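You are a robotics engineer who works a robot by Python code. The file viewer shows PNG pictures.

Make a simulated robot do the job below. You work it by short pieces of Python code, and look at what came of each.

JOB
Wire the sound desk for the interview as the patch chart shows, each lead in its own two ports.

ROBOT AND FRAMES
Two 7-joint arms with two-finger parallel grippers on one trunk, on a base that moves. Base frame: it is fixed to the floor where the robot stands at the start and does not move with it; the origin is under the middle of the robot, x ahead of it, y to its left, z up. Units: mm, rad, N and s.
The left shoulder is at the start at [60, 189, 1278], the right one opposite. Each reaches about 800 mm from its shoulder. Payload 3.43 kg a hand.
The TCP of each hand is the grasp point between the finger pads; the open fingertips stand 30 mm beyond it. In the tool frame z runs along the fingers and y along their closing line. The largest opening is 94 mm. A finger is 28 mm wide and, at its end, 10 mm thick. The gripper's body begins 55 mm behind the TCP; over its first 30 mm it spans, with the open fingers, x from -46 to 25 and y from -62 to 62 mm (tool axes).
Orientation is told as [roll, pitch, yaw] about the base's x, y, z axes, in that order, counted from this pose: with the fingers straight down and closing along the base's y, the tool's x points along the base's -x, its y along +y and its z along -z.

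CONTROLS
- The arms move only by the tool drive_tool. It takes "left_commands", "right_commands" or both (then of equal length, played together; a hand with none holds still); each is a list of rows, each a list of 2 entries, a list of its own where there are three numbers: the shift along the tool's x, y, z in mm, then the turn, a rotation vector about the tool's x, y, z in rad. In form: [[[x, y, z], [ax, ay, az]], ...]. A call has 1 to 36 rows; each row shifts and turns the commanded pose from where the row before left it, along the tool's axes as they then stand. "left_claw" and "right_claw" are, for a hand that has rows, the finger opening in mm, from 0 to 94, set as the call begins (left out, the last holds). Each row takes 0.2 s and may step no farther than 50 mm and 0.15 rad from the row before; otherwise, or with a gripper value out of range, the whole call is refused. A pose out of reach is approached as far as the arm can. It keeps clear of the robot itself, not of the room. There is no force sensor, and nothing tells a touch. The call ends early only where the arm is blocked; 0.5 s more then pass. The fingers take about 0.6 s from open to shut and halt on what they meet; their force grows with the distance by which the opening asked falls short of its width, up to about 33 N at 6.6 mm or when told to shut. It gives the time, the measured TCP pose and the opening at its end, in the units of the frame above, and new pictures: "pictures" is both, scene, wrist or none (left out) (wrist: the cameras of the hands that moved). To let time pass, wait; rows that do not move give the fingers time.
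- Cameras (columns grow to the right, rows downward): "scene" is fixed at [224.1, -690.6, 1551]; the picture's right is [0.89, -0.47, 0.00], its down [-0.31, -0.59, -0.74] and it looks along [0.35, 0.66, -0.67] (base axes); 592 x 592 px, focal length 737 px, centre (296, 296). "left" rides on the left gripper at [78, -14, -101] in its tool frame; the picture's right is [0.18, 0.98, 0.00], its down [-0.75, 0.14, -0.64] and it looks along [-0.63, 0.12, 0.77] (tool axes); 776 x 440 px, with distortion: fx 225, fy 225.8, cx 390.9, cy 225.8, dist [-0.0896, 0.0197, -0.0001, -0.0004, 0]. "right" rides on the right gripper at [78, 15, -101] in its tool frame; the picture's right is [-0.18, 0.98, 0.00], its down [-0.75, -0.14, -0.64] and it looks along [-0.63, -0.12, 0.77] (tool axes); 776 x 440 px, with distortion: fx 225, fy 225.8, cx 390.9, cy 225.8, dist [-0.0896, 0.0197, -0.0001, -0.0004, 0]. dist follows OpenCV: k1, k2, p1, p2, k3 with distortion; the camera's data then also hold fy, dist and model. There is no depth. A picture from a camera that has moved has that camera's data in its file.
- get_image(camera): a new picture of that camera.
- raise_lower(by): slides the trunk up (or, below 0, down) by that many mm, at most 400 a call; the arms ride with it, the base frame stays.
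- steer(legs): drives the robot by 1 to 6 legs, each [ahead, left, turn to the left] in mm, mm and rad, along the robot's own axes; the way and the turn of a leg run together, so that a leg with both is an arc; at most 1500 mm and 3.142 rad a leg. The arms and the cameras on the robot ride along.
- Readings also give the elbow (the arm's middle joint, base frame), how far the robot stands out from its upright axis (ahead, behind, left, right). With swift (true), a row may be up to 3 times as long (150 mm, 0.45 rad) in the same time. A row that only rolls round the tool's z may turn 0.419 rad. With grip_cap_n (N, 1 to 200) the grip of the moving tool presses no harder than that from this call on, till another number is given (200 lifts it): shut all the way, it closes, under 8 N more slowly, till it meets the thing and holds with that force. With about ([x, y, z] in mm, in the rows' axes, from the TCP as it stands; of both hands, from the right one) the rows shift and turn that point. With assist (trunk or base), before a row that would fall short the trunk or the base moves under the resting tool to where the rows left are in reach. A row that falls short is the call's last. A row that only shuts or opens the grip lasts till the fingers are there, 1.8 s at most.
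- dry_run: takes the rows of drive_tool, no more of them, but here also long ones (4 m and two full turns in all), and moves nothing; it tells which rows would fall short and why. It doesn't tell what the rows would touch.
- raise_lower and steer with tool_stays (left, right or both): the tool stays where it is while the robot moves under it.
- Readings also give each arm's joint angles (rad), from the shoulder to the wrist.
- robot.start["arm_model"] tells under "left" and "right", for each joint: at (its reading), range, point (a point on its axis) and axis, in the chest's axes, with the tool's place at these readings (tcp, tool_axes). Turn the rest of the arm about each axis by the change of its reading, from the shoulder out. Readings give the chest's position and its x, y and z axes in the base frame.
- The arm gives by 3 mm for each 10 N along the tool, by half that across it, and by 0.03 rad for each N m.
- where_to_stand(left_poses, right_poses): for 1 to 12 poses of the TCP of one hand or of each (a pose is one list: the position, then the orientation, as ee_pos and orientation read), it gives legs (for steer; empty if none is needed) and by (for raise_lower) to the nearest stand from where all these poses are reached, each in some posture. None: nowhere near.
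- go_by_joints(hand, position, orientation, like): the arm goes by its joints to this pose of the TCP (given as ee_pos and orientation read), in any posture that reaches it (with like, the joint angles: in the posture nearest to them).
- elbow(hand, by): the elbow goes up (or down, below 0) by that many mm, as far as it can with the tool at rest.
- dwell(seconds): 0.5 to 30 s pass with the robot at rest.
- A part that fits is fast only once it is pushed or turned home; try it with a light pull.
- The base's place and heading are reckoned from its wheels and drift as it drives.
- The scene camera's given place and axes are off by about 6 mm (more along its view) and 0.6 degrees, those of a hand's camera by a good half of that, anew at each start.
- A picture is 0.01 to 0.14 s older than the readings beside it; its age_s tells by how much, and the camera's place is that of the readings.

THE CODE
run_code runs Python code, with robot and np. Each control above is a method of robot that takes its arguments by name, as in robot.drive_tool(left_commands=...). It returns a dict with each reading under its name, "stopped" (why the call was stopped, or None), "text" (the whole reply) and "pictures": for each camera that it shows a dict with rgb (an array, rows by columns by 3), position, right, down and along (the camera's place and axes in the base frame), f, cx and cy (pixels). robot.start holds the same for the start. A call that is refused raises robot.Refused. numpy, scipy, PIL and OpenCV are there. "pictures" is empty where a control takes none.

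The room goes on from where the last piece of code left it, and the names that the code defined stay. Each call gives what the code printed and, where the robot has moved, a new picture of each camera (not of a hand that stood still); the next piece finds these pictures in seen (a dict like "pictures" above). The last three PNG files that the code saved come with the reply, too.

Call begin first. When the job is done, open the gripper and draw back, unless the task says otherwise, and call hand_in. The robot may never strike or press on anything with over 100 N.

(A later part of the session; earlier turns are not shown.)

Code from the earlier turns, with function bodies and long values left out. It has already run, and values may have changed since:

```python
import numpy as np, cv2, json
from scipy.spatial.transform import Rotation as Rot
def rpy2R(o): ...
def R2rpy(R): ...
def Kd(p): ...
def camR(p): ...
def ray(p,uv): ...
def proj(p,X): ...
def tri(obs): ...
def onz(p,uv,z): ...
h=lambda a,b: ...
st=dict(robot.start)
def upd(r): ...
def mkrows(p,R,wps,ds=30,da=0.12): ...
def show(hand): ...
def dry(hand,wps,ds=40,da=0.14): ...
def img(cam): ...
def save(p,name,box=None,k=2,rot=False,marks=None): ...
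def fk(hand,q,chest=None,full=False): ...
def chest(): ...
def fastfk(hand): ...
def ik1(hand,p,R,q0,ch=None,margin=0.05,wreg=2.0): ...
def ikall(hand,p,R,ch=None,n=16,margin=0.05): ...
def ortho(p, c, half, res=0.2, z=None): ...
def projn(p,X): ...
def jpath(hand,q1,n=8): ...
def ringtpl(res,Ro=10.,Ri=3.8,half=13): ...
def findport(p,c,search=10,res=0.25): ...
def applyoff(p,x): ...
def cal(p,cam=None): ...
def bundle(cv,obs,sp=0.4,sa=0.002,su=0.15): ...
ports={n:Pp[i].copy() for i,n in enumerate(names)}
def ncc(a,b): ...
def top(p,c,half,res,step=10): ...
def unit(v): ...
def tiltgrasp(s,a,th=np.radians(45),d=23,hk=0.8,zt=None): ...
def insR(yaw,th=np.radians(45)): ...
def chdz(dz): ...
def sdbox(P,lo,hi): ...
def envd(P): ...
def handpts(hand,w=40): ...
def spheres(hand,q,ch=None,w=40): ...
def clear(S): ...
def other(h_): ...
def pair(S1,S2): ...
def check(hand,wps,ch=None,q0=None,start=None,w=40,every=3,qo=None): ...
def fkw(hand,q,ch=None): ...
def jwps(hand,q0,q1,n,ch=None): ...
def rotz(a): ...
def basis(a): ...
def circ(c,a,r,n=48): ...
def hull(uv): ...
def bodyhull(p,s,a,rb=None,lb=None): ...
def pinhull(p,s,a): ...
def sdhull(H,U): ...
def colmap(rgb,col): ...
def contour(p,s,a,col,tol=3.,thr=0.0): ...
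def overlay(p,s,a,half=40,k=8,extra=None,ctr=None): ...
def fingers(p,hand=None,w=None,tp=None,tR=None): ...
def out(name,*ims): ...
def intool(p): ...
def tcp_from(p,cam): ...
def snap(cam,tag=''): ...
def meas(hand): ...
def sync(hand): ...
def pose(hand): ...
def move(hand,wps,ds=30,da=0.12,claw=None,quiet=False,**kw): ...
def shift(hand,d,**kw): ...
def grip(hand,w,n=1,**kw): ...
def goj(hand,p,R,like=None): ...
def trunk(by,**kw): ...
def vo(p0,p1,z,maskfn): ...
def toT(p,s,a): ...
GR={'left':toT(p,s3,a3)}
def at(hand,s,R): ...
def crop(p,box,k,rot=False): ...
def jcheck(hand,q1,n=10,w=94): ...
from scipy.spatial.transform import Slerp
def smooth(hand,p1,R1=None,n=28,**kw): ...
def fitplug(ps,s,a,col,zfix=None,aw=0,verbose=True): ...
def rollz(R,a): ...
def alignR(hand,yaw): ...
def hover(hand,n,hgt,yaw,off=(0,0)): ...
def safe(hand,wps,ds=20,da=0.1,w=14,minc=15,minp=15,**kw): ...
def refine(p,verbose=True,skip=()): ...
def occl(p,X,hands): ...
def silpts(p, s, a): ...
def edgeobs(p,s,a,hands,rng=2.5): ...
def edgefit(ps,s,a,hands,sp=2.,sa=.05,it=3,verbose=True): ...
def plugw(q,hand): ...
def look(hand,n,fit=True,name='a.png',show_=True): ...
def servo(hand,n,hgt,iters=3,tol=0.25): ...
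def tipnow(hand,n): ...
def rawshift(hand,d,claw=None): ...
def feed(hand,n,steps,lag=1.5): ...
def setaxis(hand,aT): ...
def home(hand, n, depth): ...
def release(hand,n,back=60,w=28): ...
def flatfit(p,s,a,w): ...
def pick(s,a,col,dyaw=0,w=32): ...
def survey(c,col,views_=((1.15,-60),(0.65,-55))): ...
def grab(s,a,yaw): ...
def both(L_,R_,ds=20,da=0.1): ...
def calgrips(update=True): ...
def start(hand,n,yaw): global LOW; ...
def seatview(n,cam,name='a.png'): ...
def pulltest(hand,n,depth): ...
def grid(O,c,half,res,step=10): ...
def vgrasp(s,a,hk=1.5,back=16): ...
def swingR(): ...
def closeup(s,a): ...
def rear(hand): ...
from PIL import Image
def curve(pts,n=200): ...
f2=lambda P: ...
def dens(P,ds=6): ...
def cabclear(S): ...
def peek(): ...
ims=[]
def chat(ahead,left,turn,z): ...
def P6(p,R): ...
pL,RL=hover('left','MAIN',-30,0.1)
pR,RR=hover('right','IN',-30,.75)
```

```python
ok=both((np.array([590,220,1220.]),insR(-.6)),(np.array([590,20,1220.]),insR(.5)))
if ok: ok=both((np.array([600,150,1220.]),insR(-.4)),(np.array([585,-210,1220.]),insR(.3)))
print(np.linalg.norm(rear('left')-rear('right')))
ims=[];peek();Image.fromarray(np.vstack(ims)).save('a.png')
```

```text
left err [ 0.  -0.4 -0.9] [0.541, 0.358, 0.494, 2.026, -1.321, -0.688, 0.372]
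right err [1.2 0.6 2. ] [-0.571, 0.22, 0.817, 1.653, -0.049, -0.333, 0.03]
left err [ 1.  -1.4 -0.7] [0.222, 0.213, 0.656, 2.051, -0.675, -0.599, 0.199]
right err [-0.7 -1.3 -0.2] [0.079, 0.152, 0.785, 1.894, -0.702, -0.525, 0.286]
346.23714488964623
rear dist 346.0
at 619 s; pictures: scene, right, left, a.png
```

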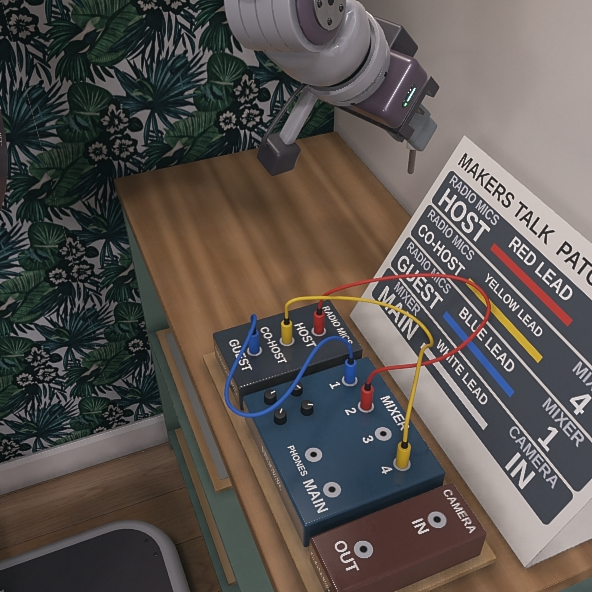

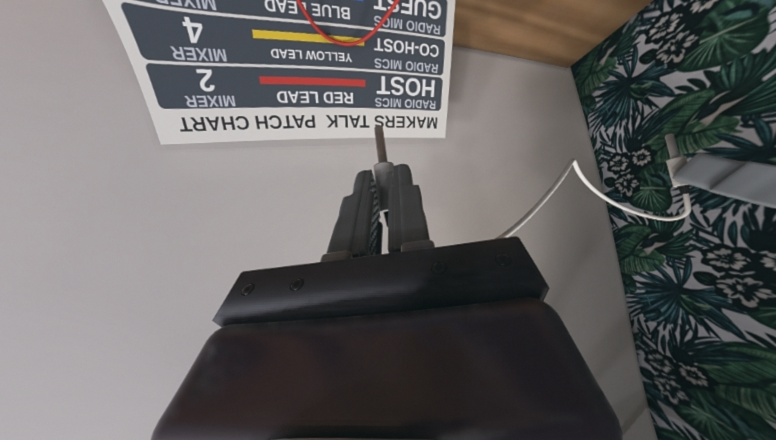

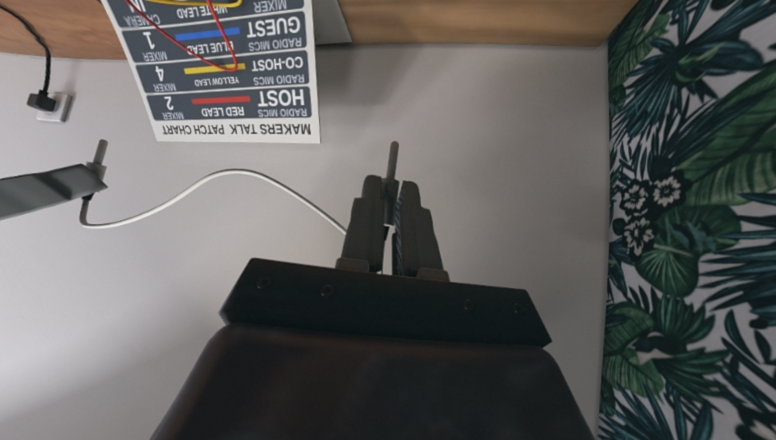

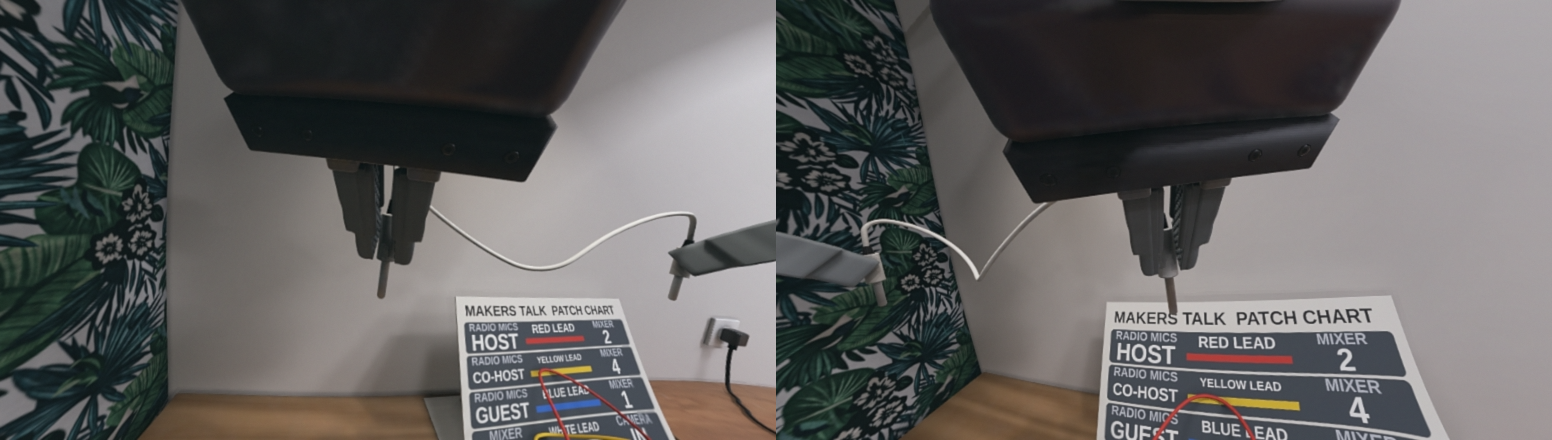

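```python
r=upd(robot.steer(legs=[[-120,0,0],[0,-300,0]]));sync('left');sync('right')
print(r['text'])
```

```text
time_s: 622.1
left_ee_pos: [451.1, -136.3, 1218.2]
left_orientation: [-0.007, -0.782, -0.392]
left_width: 12.5
left_joint angles: [0.225, 0.215, 0.653, 2.053, -0.682, -0.6, 0.206]
left_elbow: [223.8, -90.3, 1621.0]
right_ee_pos: [436.4, -499.3, 1221.3]
right_orientation: [0.006, -0.783, 0.293]
right_width: 12.7
right_joint angles: [0.079, 0.154, 0.785, 1.894, -0.703, -0.527, 0.286]
right_elbow: [182.4, -520.4, 1610.0]
trunk travel left (down, up): [-962.0, 28.0]
robot x, y, heading: [-31.1, -298.7, -0.097]
stands out: [517.0, 241.0, 302.0, 269.0]
chest position: [-27.5, -298.3, 1390.3]
chest axes: [[0.9953, -0.0968, -0.0015], [0.0968, 0.9953, 0.0001], [0.0015, -0.0003, 1.0]]
at 622 s; pictures: scene, right, left
```

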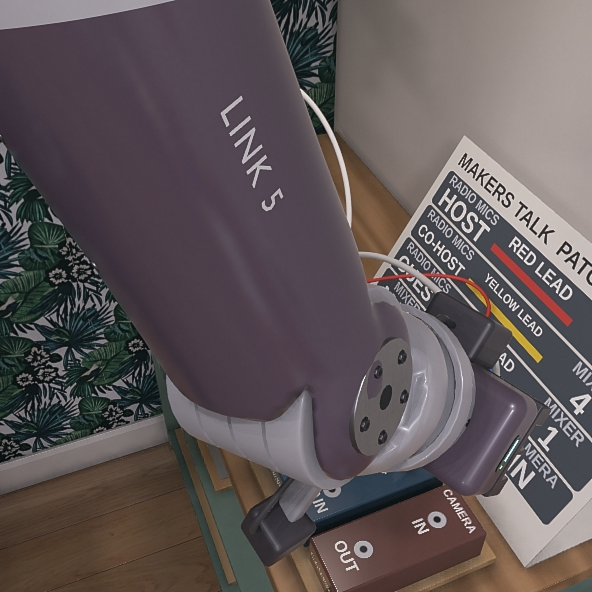

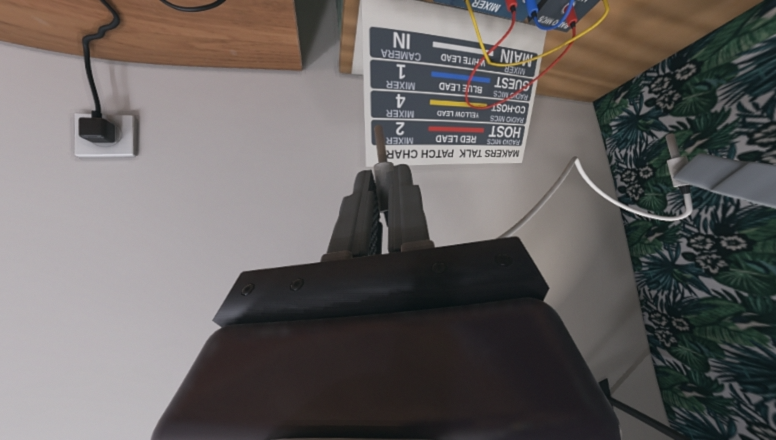

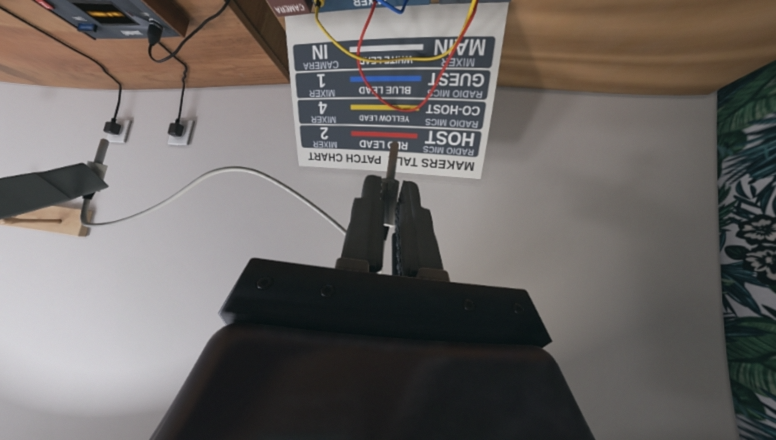

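```python
def bcheck(L_,R_,n=8):
    qs={h:np.array(st[h+'_joint angles'],float) for h in('left','right')};w=[1e9,1e9,1e9]
    for t in np.linspace(0,1,n+1)[1:]:
        S={}
        for h,T in(('left',L_),('right',R_)):
            p0,R0=pose(h);p=p0+(np.array(T[0])-p0)*t;R=Slerp([0,1],Rot.from_matrix([R0,T[1]]))(t).as_matrix()
            qs[h],e=ik1(h,p,R,qs[h],None,.02,wreg=3);S[h]=spheres(h,qs[h],None,14)[0];w[0]=min(w[0],clear(S[h])[1]);w[1]=min(w[1],cabclear(S[h]))
        w[2]=min(w[2],pair(S['left'],S['right']))
    print('env,cab,pair',w,qs);return w
def sboth(L_,R_,lim=(15,8,20),**kw):
    w=bcheck(L_,R_)
    if all(x>=l for x,l in zip(w,lim)): return both(L_,R_,**kw)
    print('NOT MOVED');return False
trunk(-90)
ok=sboth((np.array([430,-360,1110.]),insR(-.1)),(np.array([470,-600,1110.]),insR(.6)))
if ok: ok=sboth((np.array([430,-375,985.]),insR(0)),(np.array([470,-560,985.]),insR(.8)))
ql,qr=cal(snap('left')),cal(snap('right'))
for q in(ql,qr):
    for n in('3','PH','MAIN','IN','OUT'):
        uv=projn(q,ports[n])[0]
        if 15<uv[0]<760 and 10<uv[1]<430:
            X,sc_=findport(q,ports[n],14);print(q['cam'],n,uv.round(),(X-ports[n]).round(1),round(sc_,2))
```

```text
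chest [-28.1, -296.9, 1302.9] None
env,cab,pair [215, 115, 147] {'left': array([-0.67,  0.46,  0.52,  1.87,  0.92, -0.58, -0.32]), 'right': array([ 0.42,  0.59,  0.46,  1.66, -1.6 , -0.69,  0.64])}
left err [ 1.1 -1.1 -0. ] [-0.668, 0.424, 0.572, 1.85, 0.922, -0.572, -0.33]
right err [ 0.6  1.3 -0.3] [0.415, 0.581, 0.463, 1.669, -1.581, -0.686, 0.627]
env,cab,pair [95, 82, 107] {'left': array([-0.73,  0.82,  0.64,  1.54,  0.94, -0.7 , -0.16]), 'right': array([ 0.35,  0.93,  0.53,  1.41, -1.54, -0.73,  0.4 ])}
left err [ 1.2  0.6 -0.5] [-0.731, 0.822, 0.642, 1.536, 0.948, -0.696, -0.159]
right err [ 0.7 -0.   0.5] [0.354, 0.927, 0.532, 1.41, -1.534, -0.737, 0.391]
left 3 [467. 146.] [-1.5 -0.   0. ] 0.96
left PH [522. 110.] [-1.3  0.2  0. ] 0.97
left MAIN [475.  94.] [-1.6  0.3  0. ] 0.98
left IN [373. 122.] [-1.8  0.3  0. ] 0.59
left OUT [390.  67.] [-1.7  0.2  0. ] 0.97
right 3 [478. 150.] [2.8 2.5 0. ] 0.48
right PH [532. 129.] [1.8 3.8 0. ] 0.89
right MAIN [522. 119.] [1.4 3.5 0. ] 0.95
right IN [440. 131.] [2.1 2.9 0. ] 0.96
right OUT [502.  98.] [1.4 3.1 0. ] 0.97
at 630 s; pictures: scene, right, left
```

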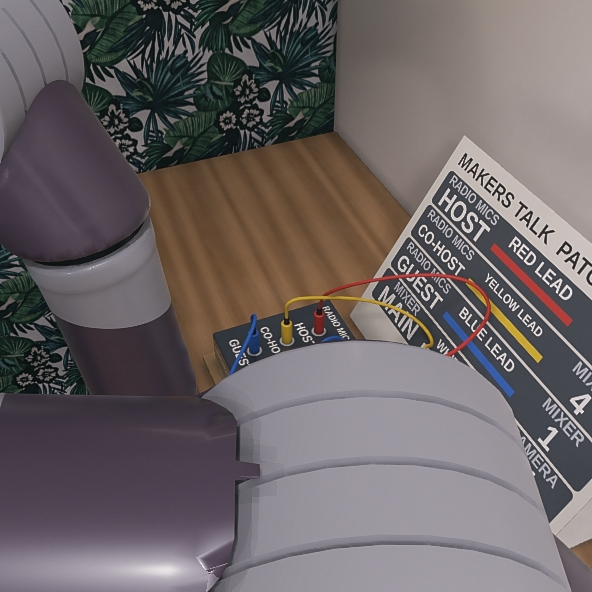

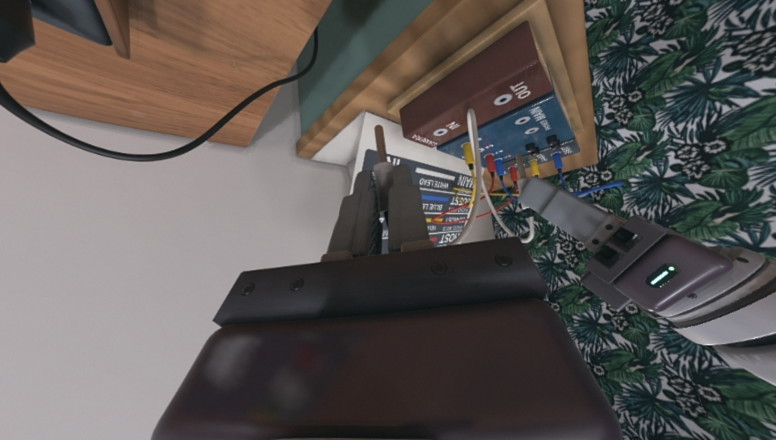

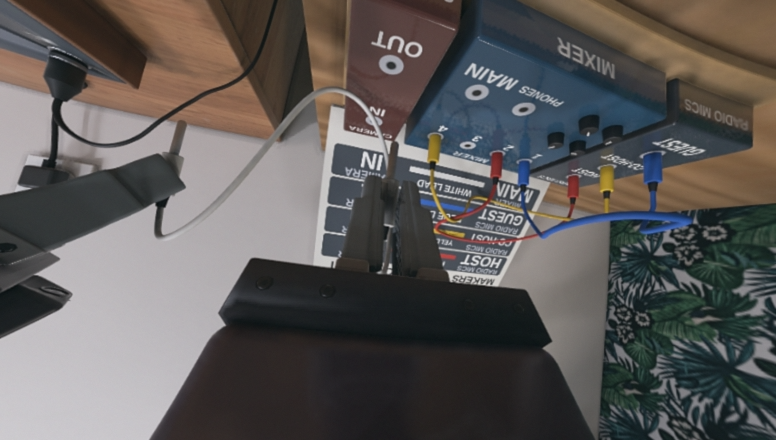

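```python
ok=sboth((np.array([430,-375,1160.]),insR(0)),(np.array([470,-560,1160.]),insR(.8)))
if ok: ok=sboth(hover('left','MAIN',230,0.05,(0,-20)),hover('right','IN',230,0.8,(0,-25)))
upd(robot.dwell(seconds=2))
ims=[];peek();Image.fromarray(np.vstack(ims)).save('a.png')
```

```text
env,cab,pair [117, 95, 109] {'left': array([-0.73,  0.41,  0.39,  1.9 ,  1.33, -0.56, -0.63]), 'right': array([ 0.35,  0.52,  0.35,  1.71, -1.84, -0.77,  0.81])}
left err [ 0.1  0.2 -1.5] [-0.731, 0.412, 0.391, 1.897, 1.33, -0.567, -0.628]
right err [ 0.7  0.9 -2.2] [0.354, 0.522, 0.353, 1.712, -1.834, -0.77, 0.799]
env,cab,pair [215, 163, 64] {'left': array([-0.64,  0.37,  0.44,  1.93,  1.23, -0.57, -0.56]), 'right': array([-0.  ,  0.6 ,  0.32,  1.61, -1.67, -0.57,  0.96])}
left err [-0.9  1.3 -0.5] [-0.649, 0.367, 0.447, 1.939, 1.225, -0.574, -0.55]
right err [ 0.6 -0.6 -2.3] [0.005, 0.593, 0.328, 1.62, -1.651, -0.579, 0.932]
rear dist 117.0
at 638 s; pictures: scene, right, left, a.png
```

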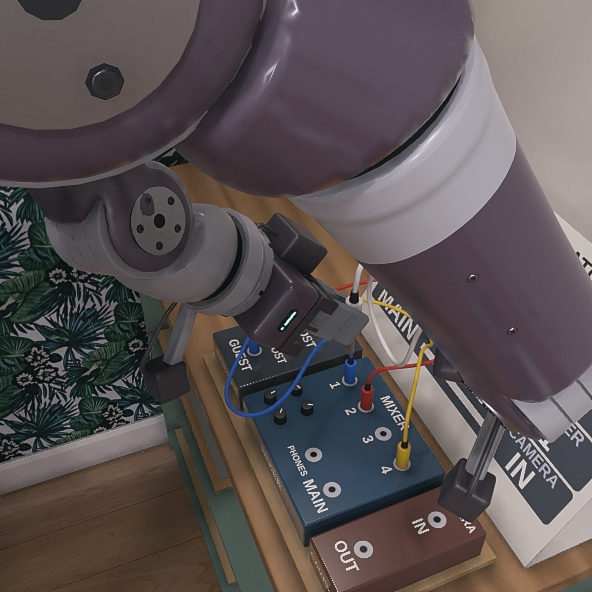

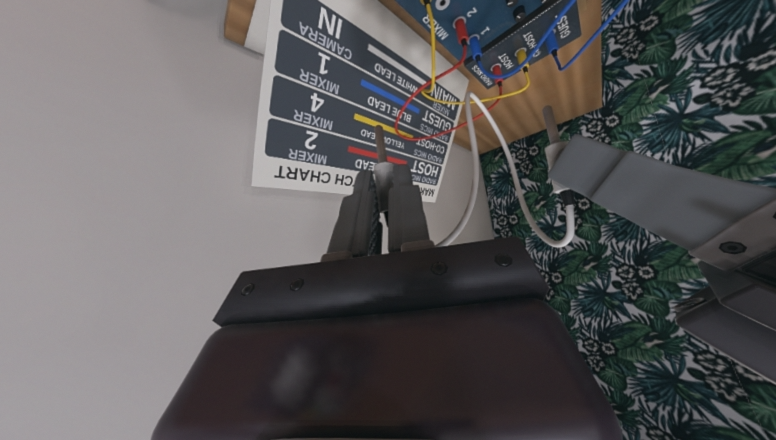

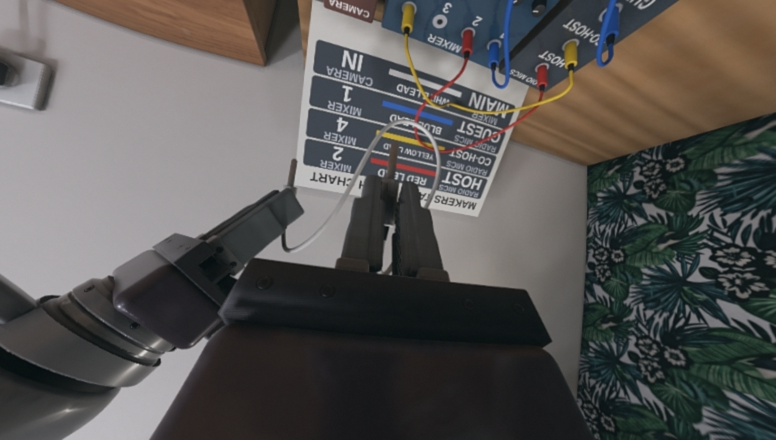

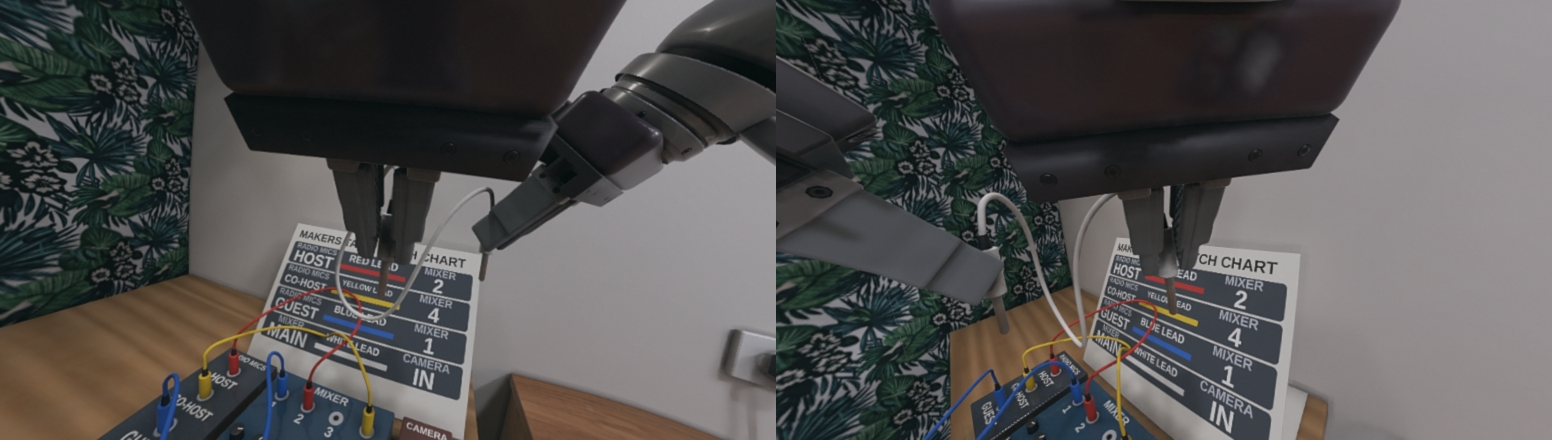

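```python
ims=[]
for h in(150,90,40):
    if not sboth(hover('left','MAIN',h,0.05,(0,-20)),hover('right','IN',h,0.8,(0,-25)),ds=10): break
    upd(robot.dwell(seconds=1));peek()
Image.fromarray(np.vstack(ims)).save('a.png')
```

```text
env,cab,pair [175, 94, 64] {'left': array([-0.65,  0.54,  0.6 ,  1.78,  1.01, -0.65, -0.28]), 'right': array([ 0.  ,  0.74,  0.45,  1.49, -1.45, -0.58,  0.69])}
left err [ 0.8  1.8 -1.2] [-0.648, 0.532, 0.609, 1.787, 1.002, -0.651, -0.278]
right err [ 1.4 -1.5 -1.9] [0.005, 0.742, 0.449, 1.492, -1.436, -0.583, 0.672]
rear dist 117.0
env,cab,pair [124, 61, 64] {'left': array([-0.65,  0.7 ,  0.67,  1.64,  0.91, -0.7 , -0.16]), 'right': array([ 0.  ,  0.89,  0.5 ,  1.36, -1.33, -0.59,  0.55])}
left err [ 1.4  1.4 -1.3] [-0.646, 0.693, 0.677, 1.649, 0.904, -0.705, -0.155]
right err [ 1.7 -2.9 -1.6] [0.007, 0.887, 0.506, 1.368, -1.325, -0.599, 0.536]
rear dist 117.0
env,cab,pair [74, 40, 64] {'left': array([-0.65,  0.86,  0.7 ,  1.51,  0.86, -0.73, -0.09]), 'right': array([ 0.  ,  1.03,  0.52,  1.25, -1.27, -0.6 ,  0.48])}
left err [ 1.8  1.1 -0.3] [-0.648, 0.85, 0.703, 1.52, 0.86, -0.74, -0.094]
right err [ 0.5 -0.3 -3.6] [0.005, 1.03, 0.525, 1.248, -1.26, -0.611, 0.461]
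rear dist 117.0
at 647 s; pictures: scene, right, left, a.png
```

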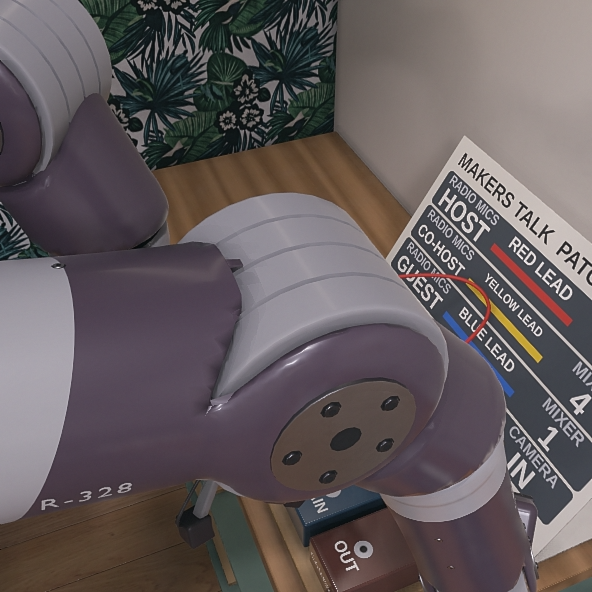

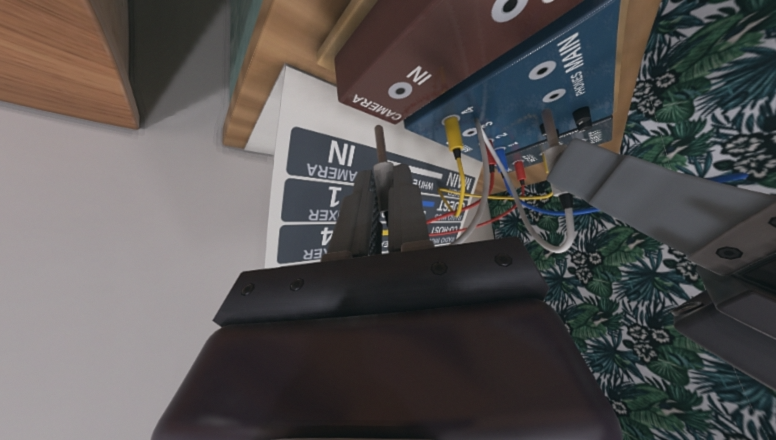

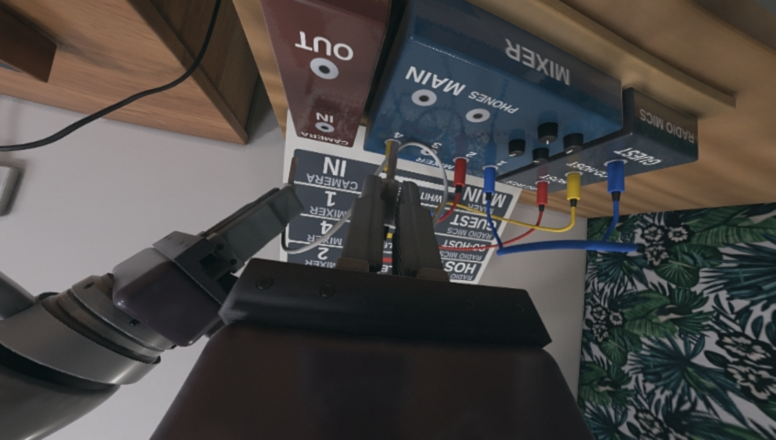

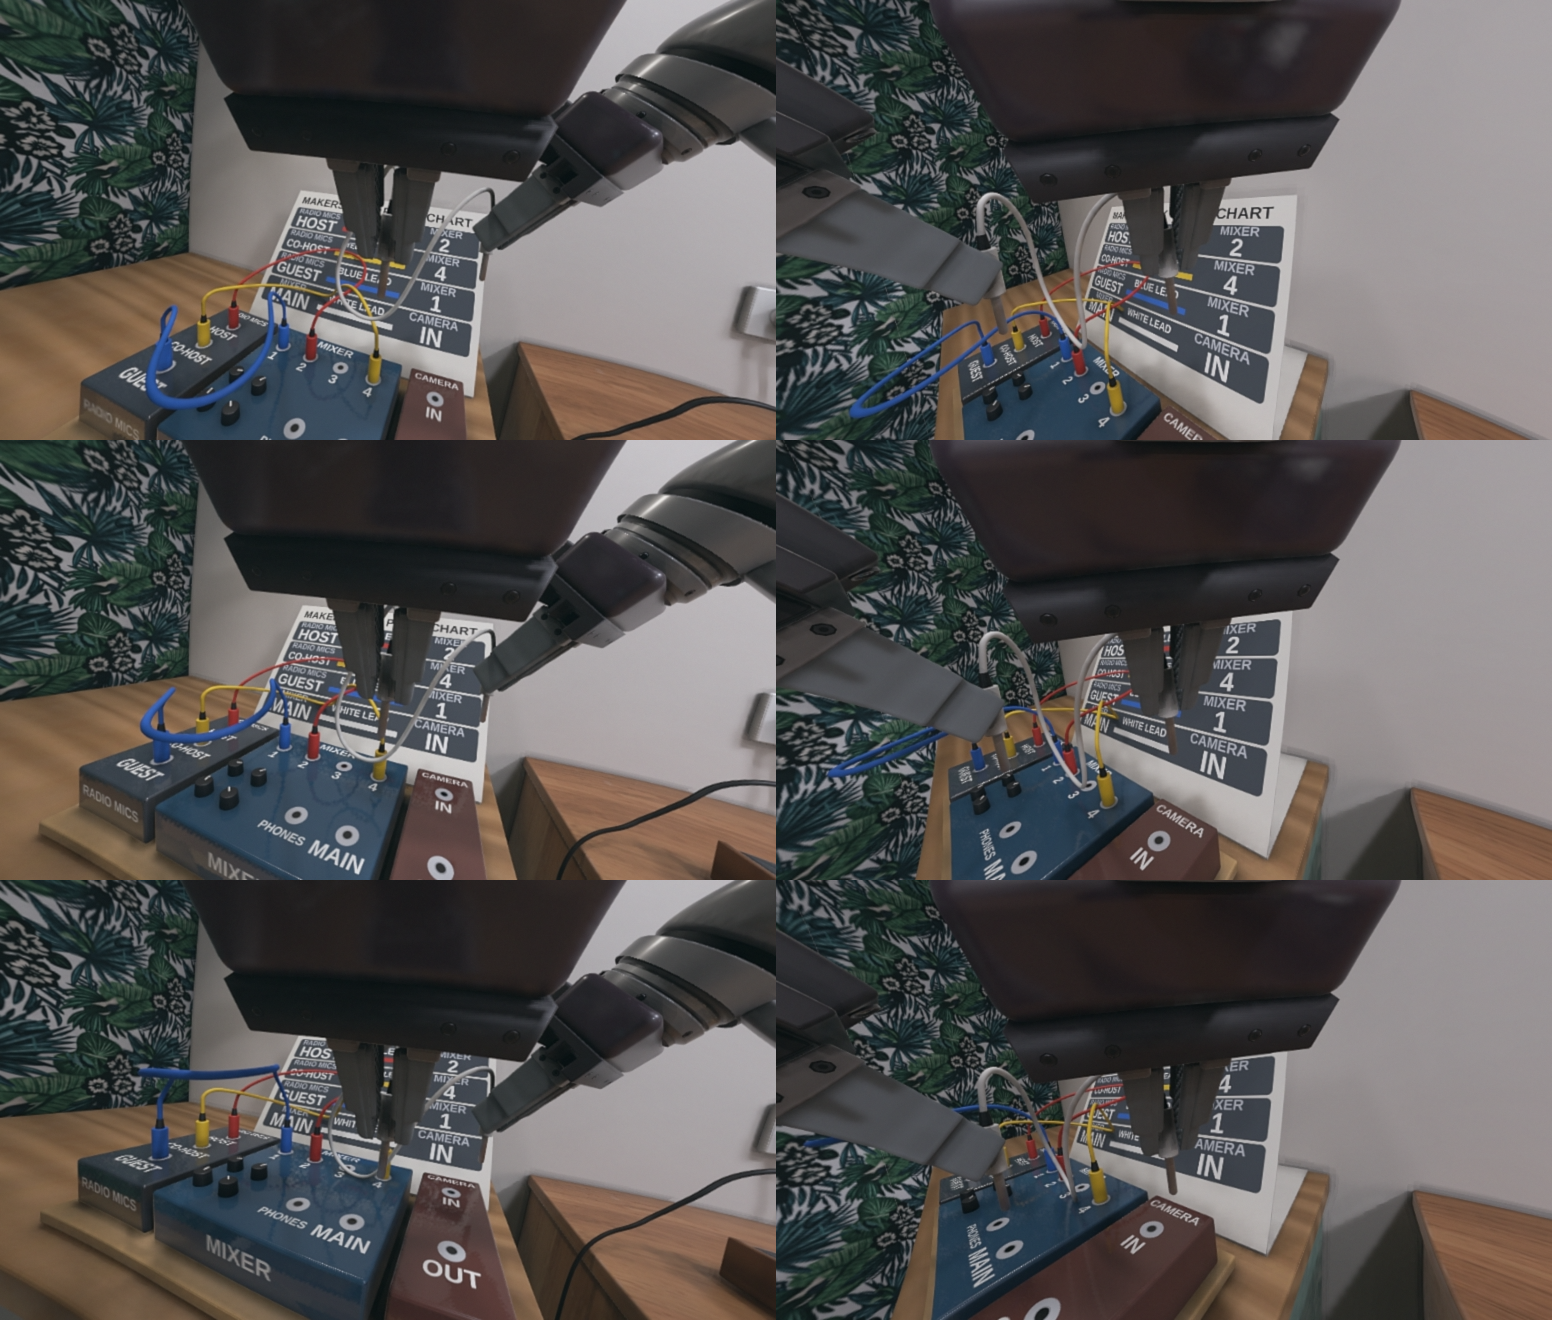

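```python
G0=dict(GR);calgrips()
```

```text
left ['MAIN', 'OUT', 'IN', 'PH'] [ 0.9 -0.8  0.3  0.9  1.1  0.1] rms 0.04
right ['MAIN', 'IN', 'PH'] [-0.8 -0.1 -0.6  0.5  0.8  0.2] rms 0.1
edgefit moved [-0.57  0.41  0.17] tip moved [-0.88  0.6   0.17] axis [-0.01  0.01 -1.  ] n [44, 54] bias [-0.19  0.07]
left (array([ 5.73,  0.94, 41.98]), array([ 0.71, -0.  ,  0.7 ])) was (array([ 5.46,  0.5 , 42.48]), array([ 0.7 , -0.01,  0.71]))
edgefit moved [ 1.21  1.36 -1.72] tip moved [ 1.87  1.16 -1.71] axis [ 0.03 -0.01 -1.  ] n [43, 48] bias [-0.41 -0.49]
right (array([11.85,  0.39, 39.79]), array([ 0.69, -0.02,  0.73])) was (array([11.95,  0.3 , 37.29]), array([0.7 , 0.  , 0.72]))
at 647 s; pictures: a.png, b.png
```

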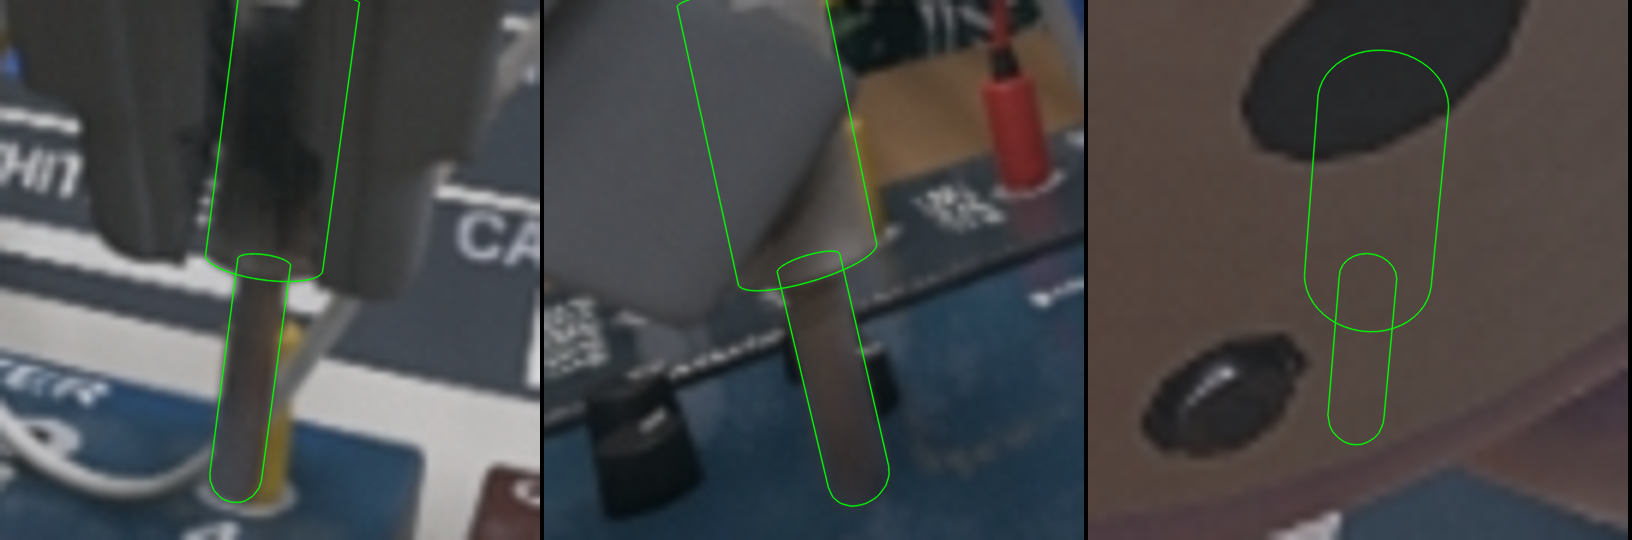

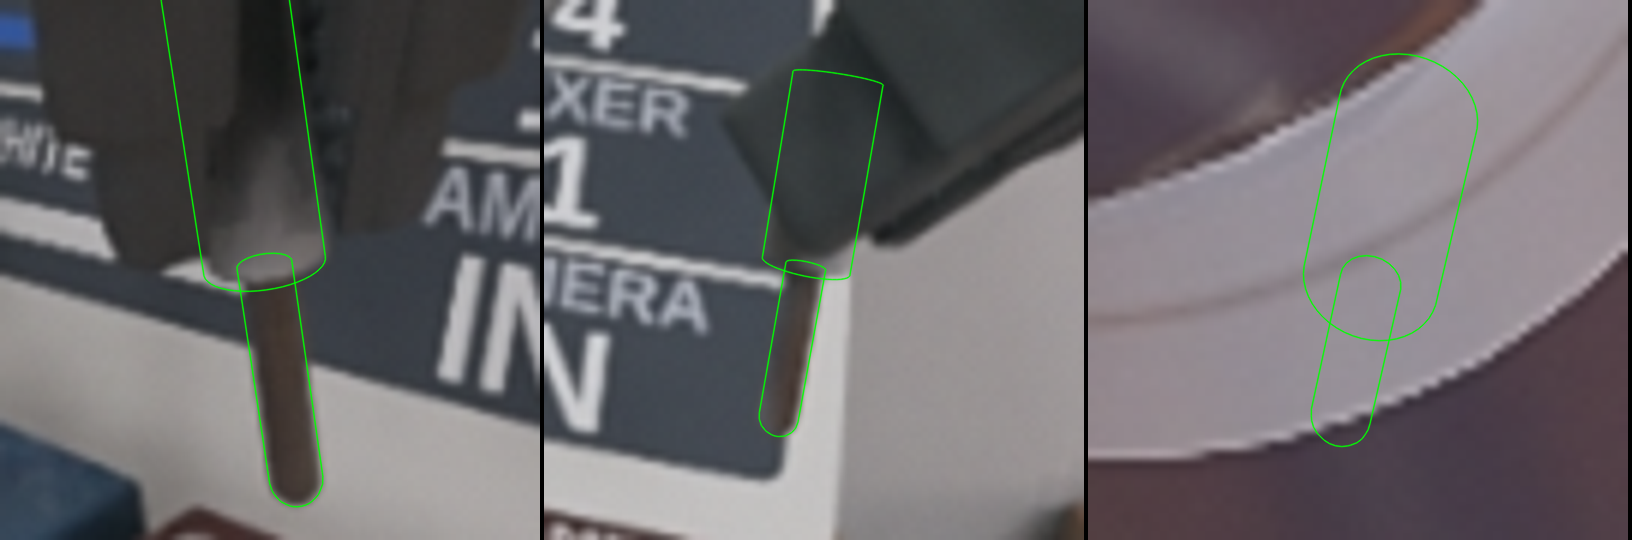

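```python
G1=dict(GR);GR['right']=(G1['right'][0],unit([.7,0,.715]))
P,R=pose('right');safe('right',(P+[0,-35,-5],R),ds=12)
P,R=pose('left');safe('left',(P+[0,-14,0],R),ds=12)
calgrips()
```

```text
right clear ('box', 71, 9) other 78 | every row is in reach
right at [ 529.9 -467.7  956.6] err [ 0.4 -2.  -2.5] [ 4. -2. -1.] w 12.7 q [0.089, 1.066, 0.49, 1.237, -1.361, -0.635, 0.489]
left clear ('box', 74, 6) other 81 | every row is in reach
left at [ 439.1 -344.8  962.8] err [ 1.3  1.8 -0.2] [ 5. -0. -2.] w 12.5 q [-0.675, 0.871, 0.675, 1.501, 0.913, -0.724, -0.129]
left ['3', 'MAIN', 'OUT', 'IN', 'PH'] [-0.2 -0.5  0.6 -0.4 -0.2 -0.3] rms 0.09
right ['MAIN', 'OUT', 'IN', 'PH'] [-0.3 -0.8  0.1  0.3  3.3 -0.7] rms 0.07
edgefit moved [ 0.33  0.11 -0.31] tip moved [ 0.39  0.11 -0.31] axis [-0.01  0.01 -1.  ] n [42, 56] bias [-0.3  -0.12]
left (array([ 5.72,  1.03, 42.43]), array([ 0.71, -0.  ,  0.7 ])) was (array([ 5.73,  0.94, 41.98]), array([ 0.71, -0.  ,  0.7 ]))
edgefit moved [ 0.11 -0.34  0.64] tip moved [ 0.03 -0.35  0.64] axis [-0. -0. -1.] n [43, 49] bias [-0.33 -0.27]
right (array([11.52,  0.08, 39.22]), array([0.7 , 0.  , 0.71])) was (array([11.85,  0.39, 39.79]), array([0.7 , 0.  , 0.71]))
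at 648 s; pictures: scene, right, left, a.png, b.png
```

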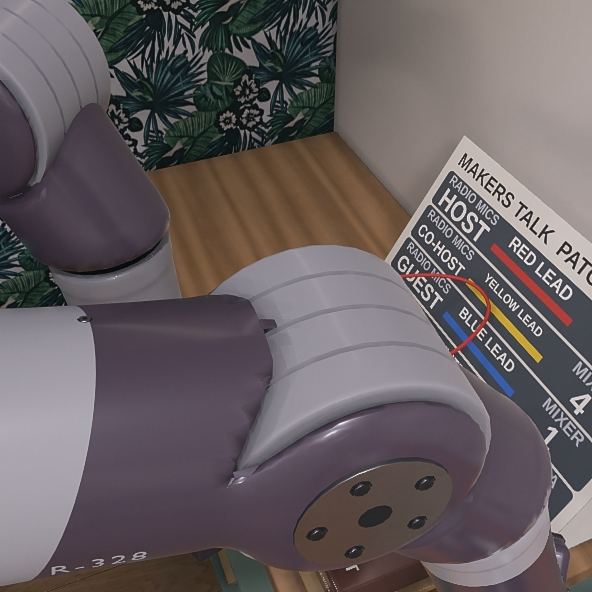

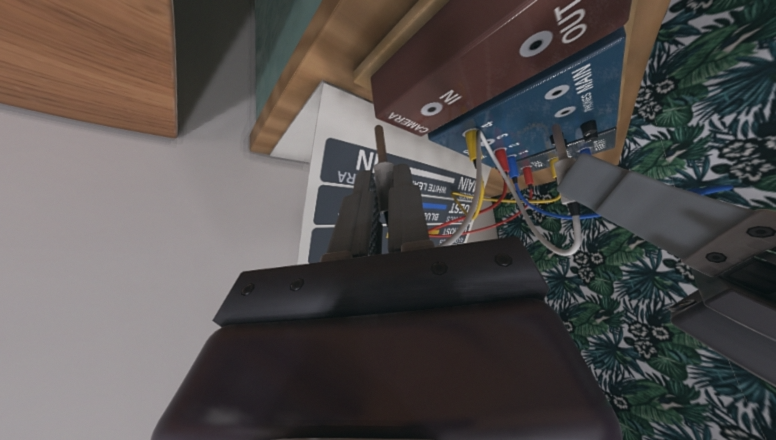

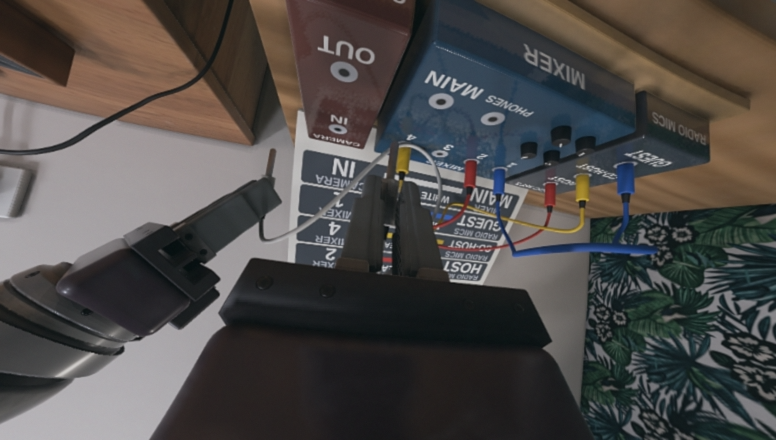

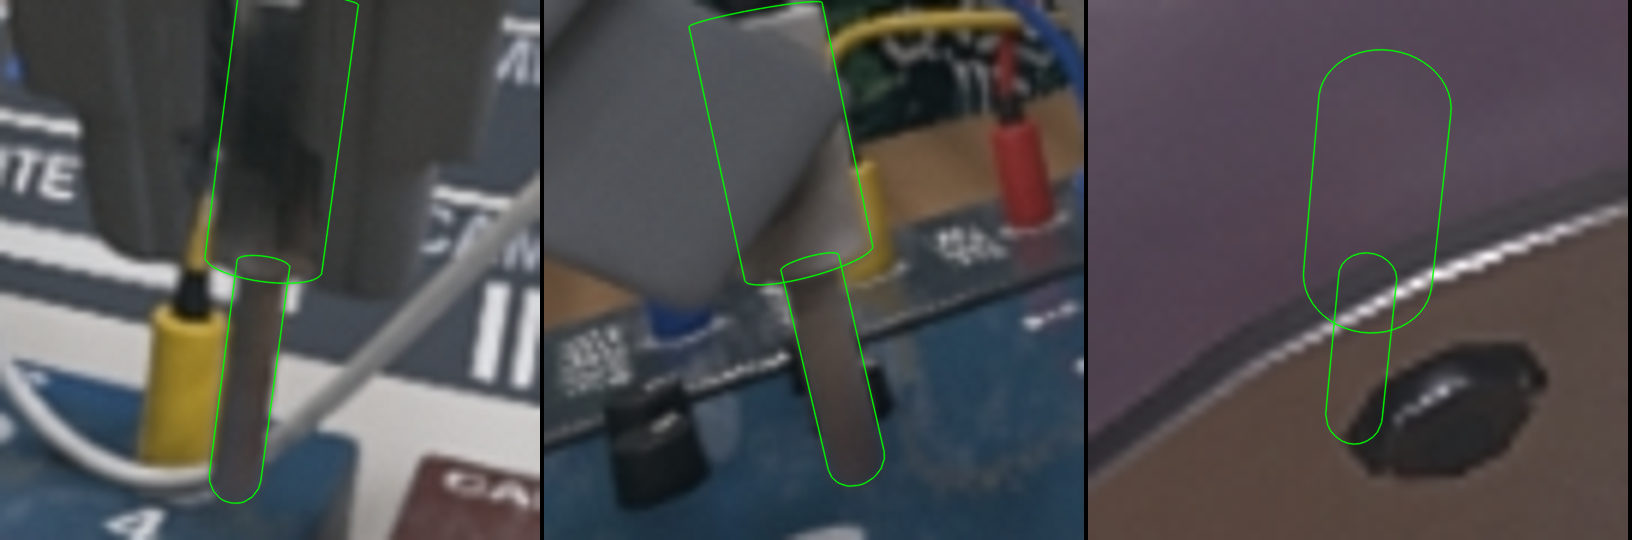

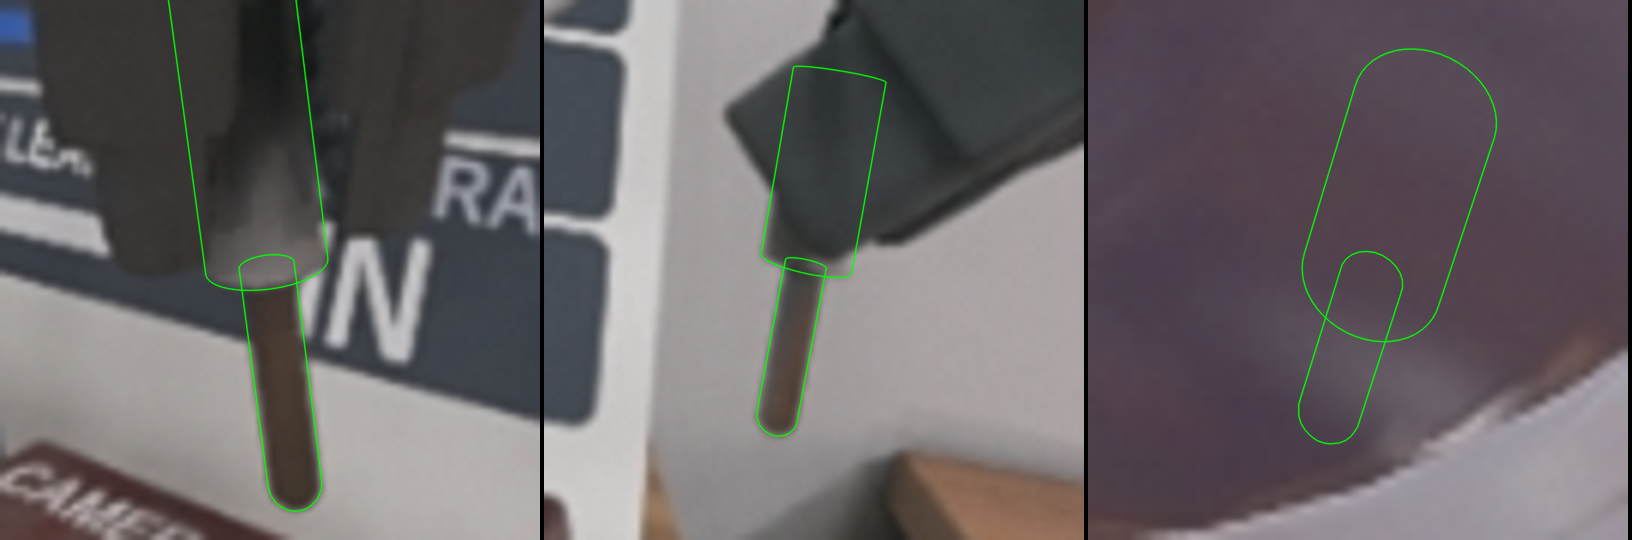

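```python
GR['left']=((GR['left'][0]+G1['left'][0])/2,GR['left'][1])
sboth(hover('left','MAIN',32,0.1),hover('right','IN',32,0.8,(0,-15)),ds=10)
dep=start('left','MAIN',0.1)
```

```text
env,cab,pair [66, 25, 69] {'left': array([-0.61,  0.87,  0.73,  1.51,  0.84, -0.77, -0.04]), 'right': array([-0.02,  1.05,  0.53,  1.23, -1.23, -0.61,  0.45])}
left err [ 1.7  2.1 -0.6] [-0.618, 0.866, 0.726, 1.511, 0.852, -0.768, -0.049]
right err [ 0.7 -0.4 -1.7] [-0.014, 1.044, 0.531, 1.236, -1.229, -0.607, 0.445]
left clear ('box', 42, 6) other 68 | every row is in reach
left at [ 441.1 -312.1  930.8] err [3.1 2.1 0. ] [ 4. -3.  1.] w 12.5 q [-0.618, 0.946, 0.728, 1.447, 0.841, -0.78, -0.033]
err [-2.8  -1.84 -5.51] tilt [-0.  0.  0.]
err [0.42 0.29 0.24] tilt [ 0. -0.  0.]
err [0.52 0.14 0.24] tilt [-0.01 -0.   -0.  ]
before [0.07 0.2  2.48]
cmd 0.5 tip [ 0.4  -0.04 -0.68] lag -0.2
cmd 3.5 tip [ 0.15 -0.12 -3.6 ] lag -0.1
cmd 7.5 tip [ 0.24 -0.13 -7.44] lag 0.1
cmd 12.5 tip [ -0.09  -0.01 -11.25] lag 1.3
tip-port (own camera) [ -0.08  -0.01 -11.26] axis [ 0. -0. -1.]
at 655 s; pictures: scene, right, left, a.png
```

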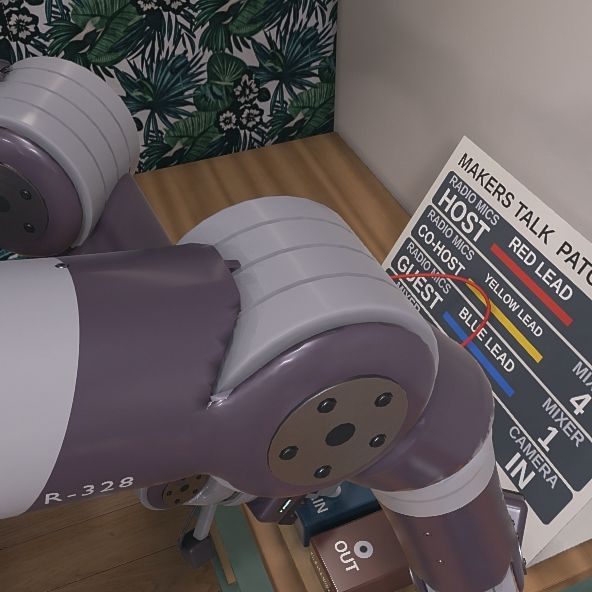

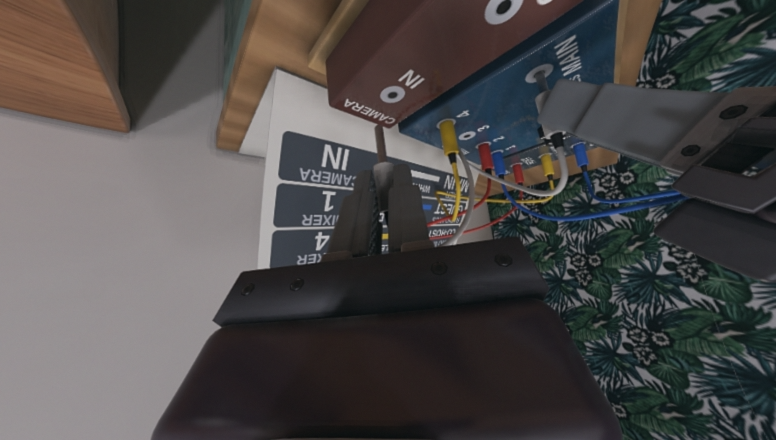

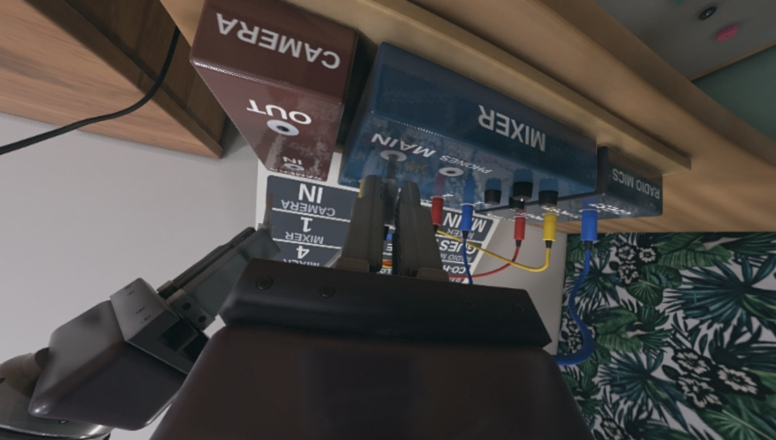

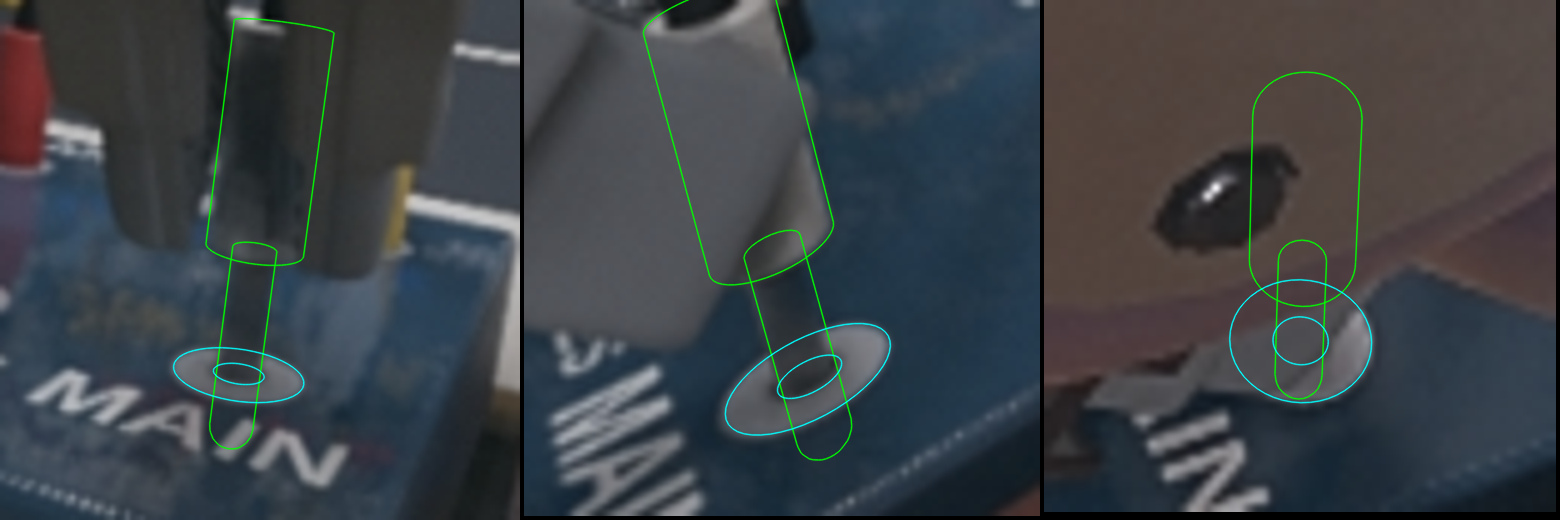

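```python
dep,t=home('left','MAIN',dep)
out('a.png',seatview('MAIN','right'),seatview('MAIN','left'))
```

```text
cmd 16.5 tip [ -0.05   0.03 -15.32] lag 1.2
cmd 20.5 tip [ -0.28  -0.   -18.34] lag 2.2
cmd 24.5 tip [ -0.32   0.05 -19.63] lag 4.9
cmd 28.5 tip [  0.21  -0.11 -25.02] lag 3.5
cmd 30.5 tip [  0.03  -0.03 -26.88] lag 3.6
cmd 32.5 tip [  0.18  -0.06 -28.95] lag 3.6
cmd 34.5 tip [  0.36  -0.13 -30.14] lag 4.4
cmd 36.0 tip [  0.19  -0.01 -29.75] lag 6.2
at 659 s; pictures: scene, left, a.png
```

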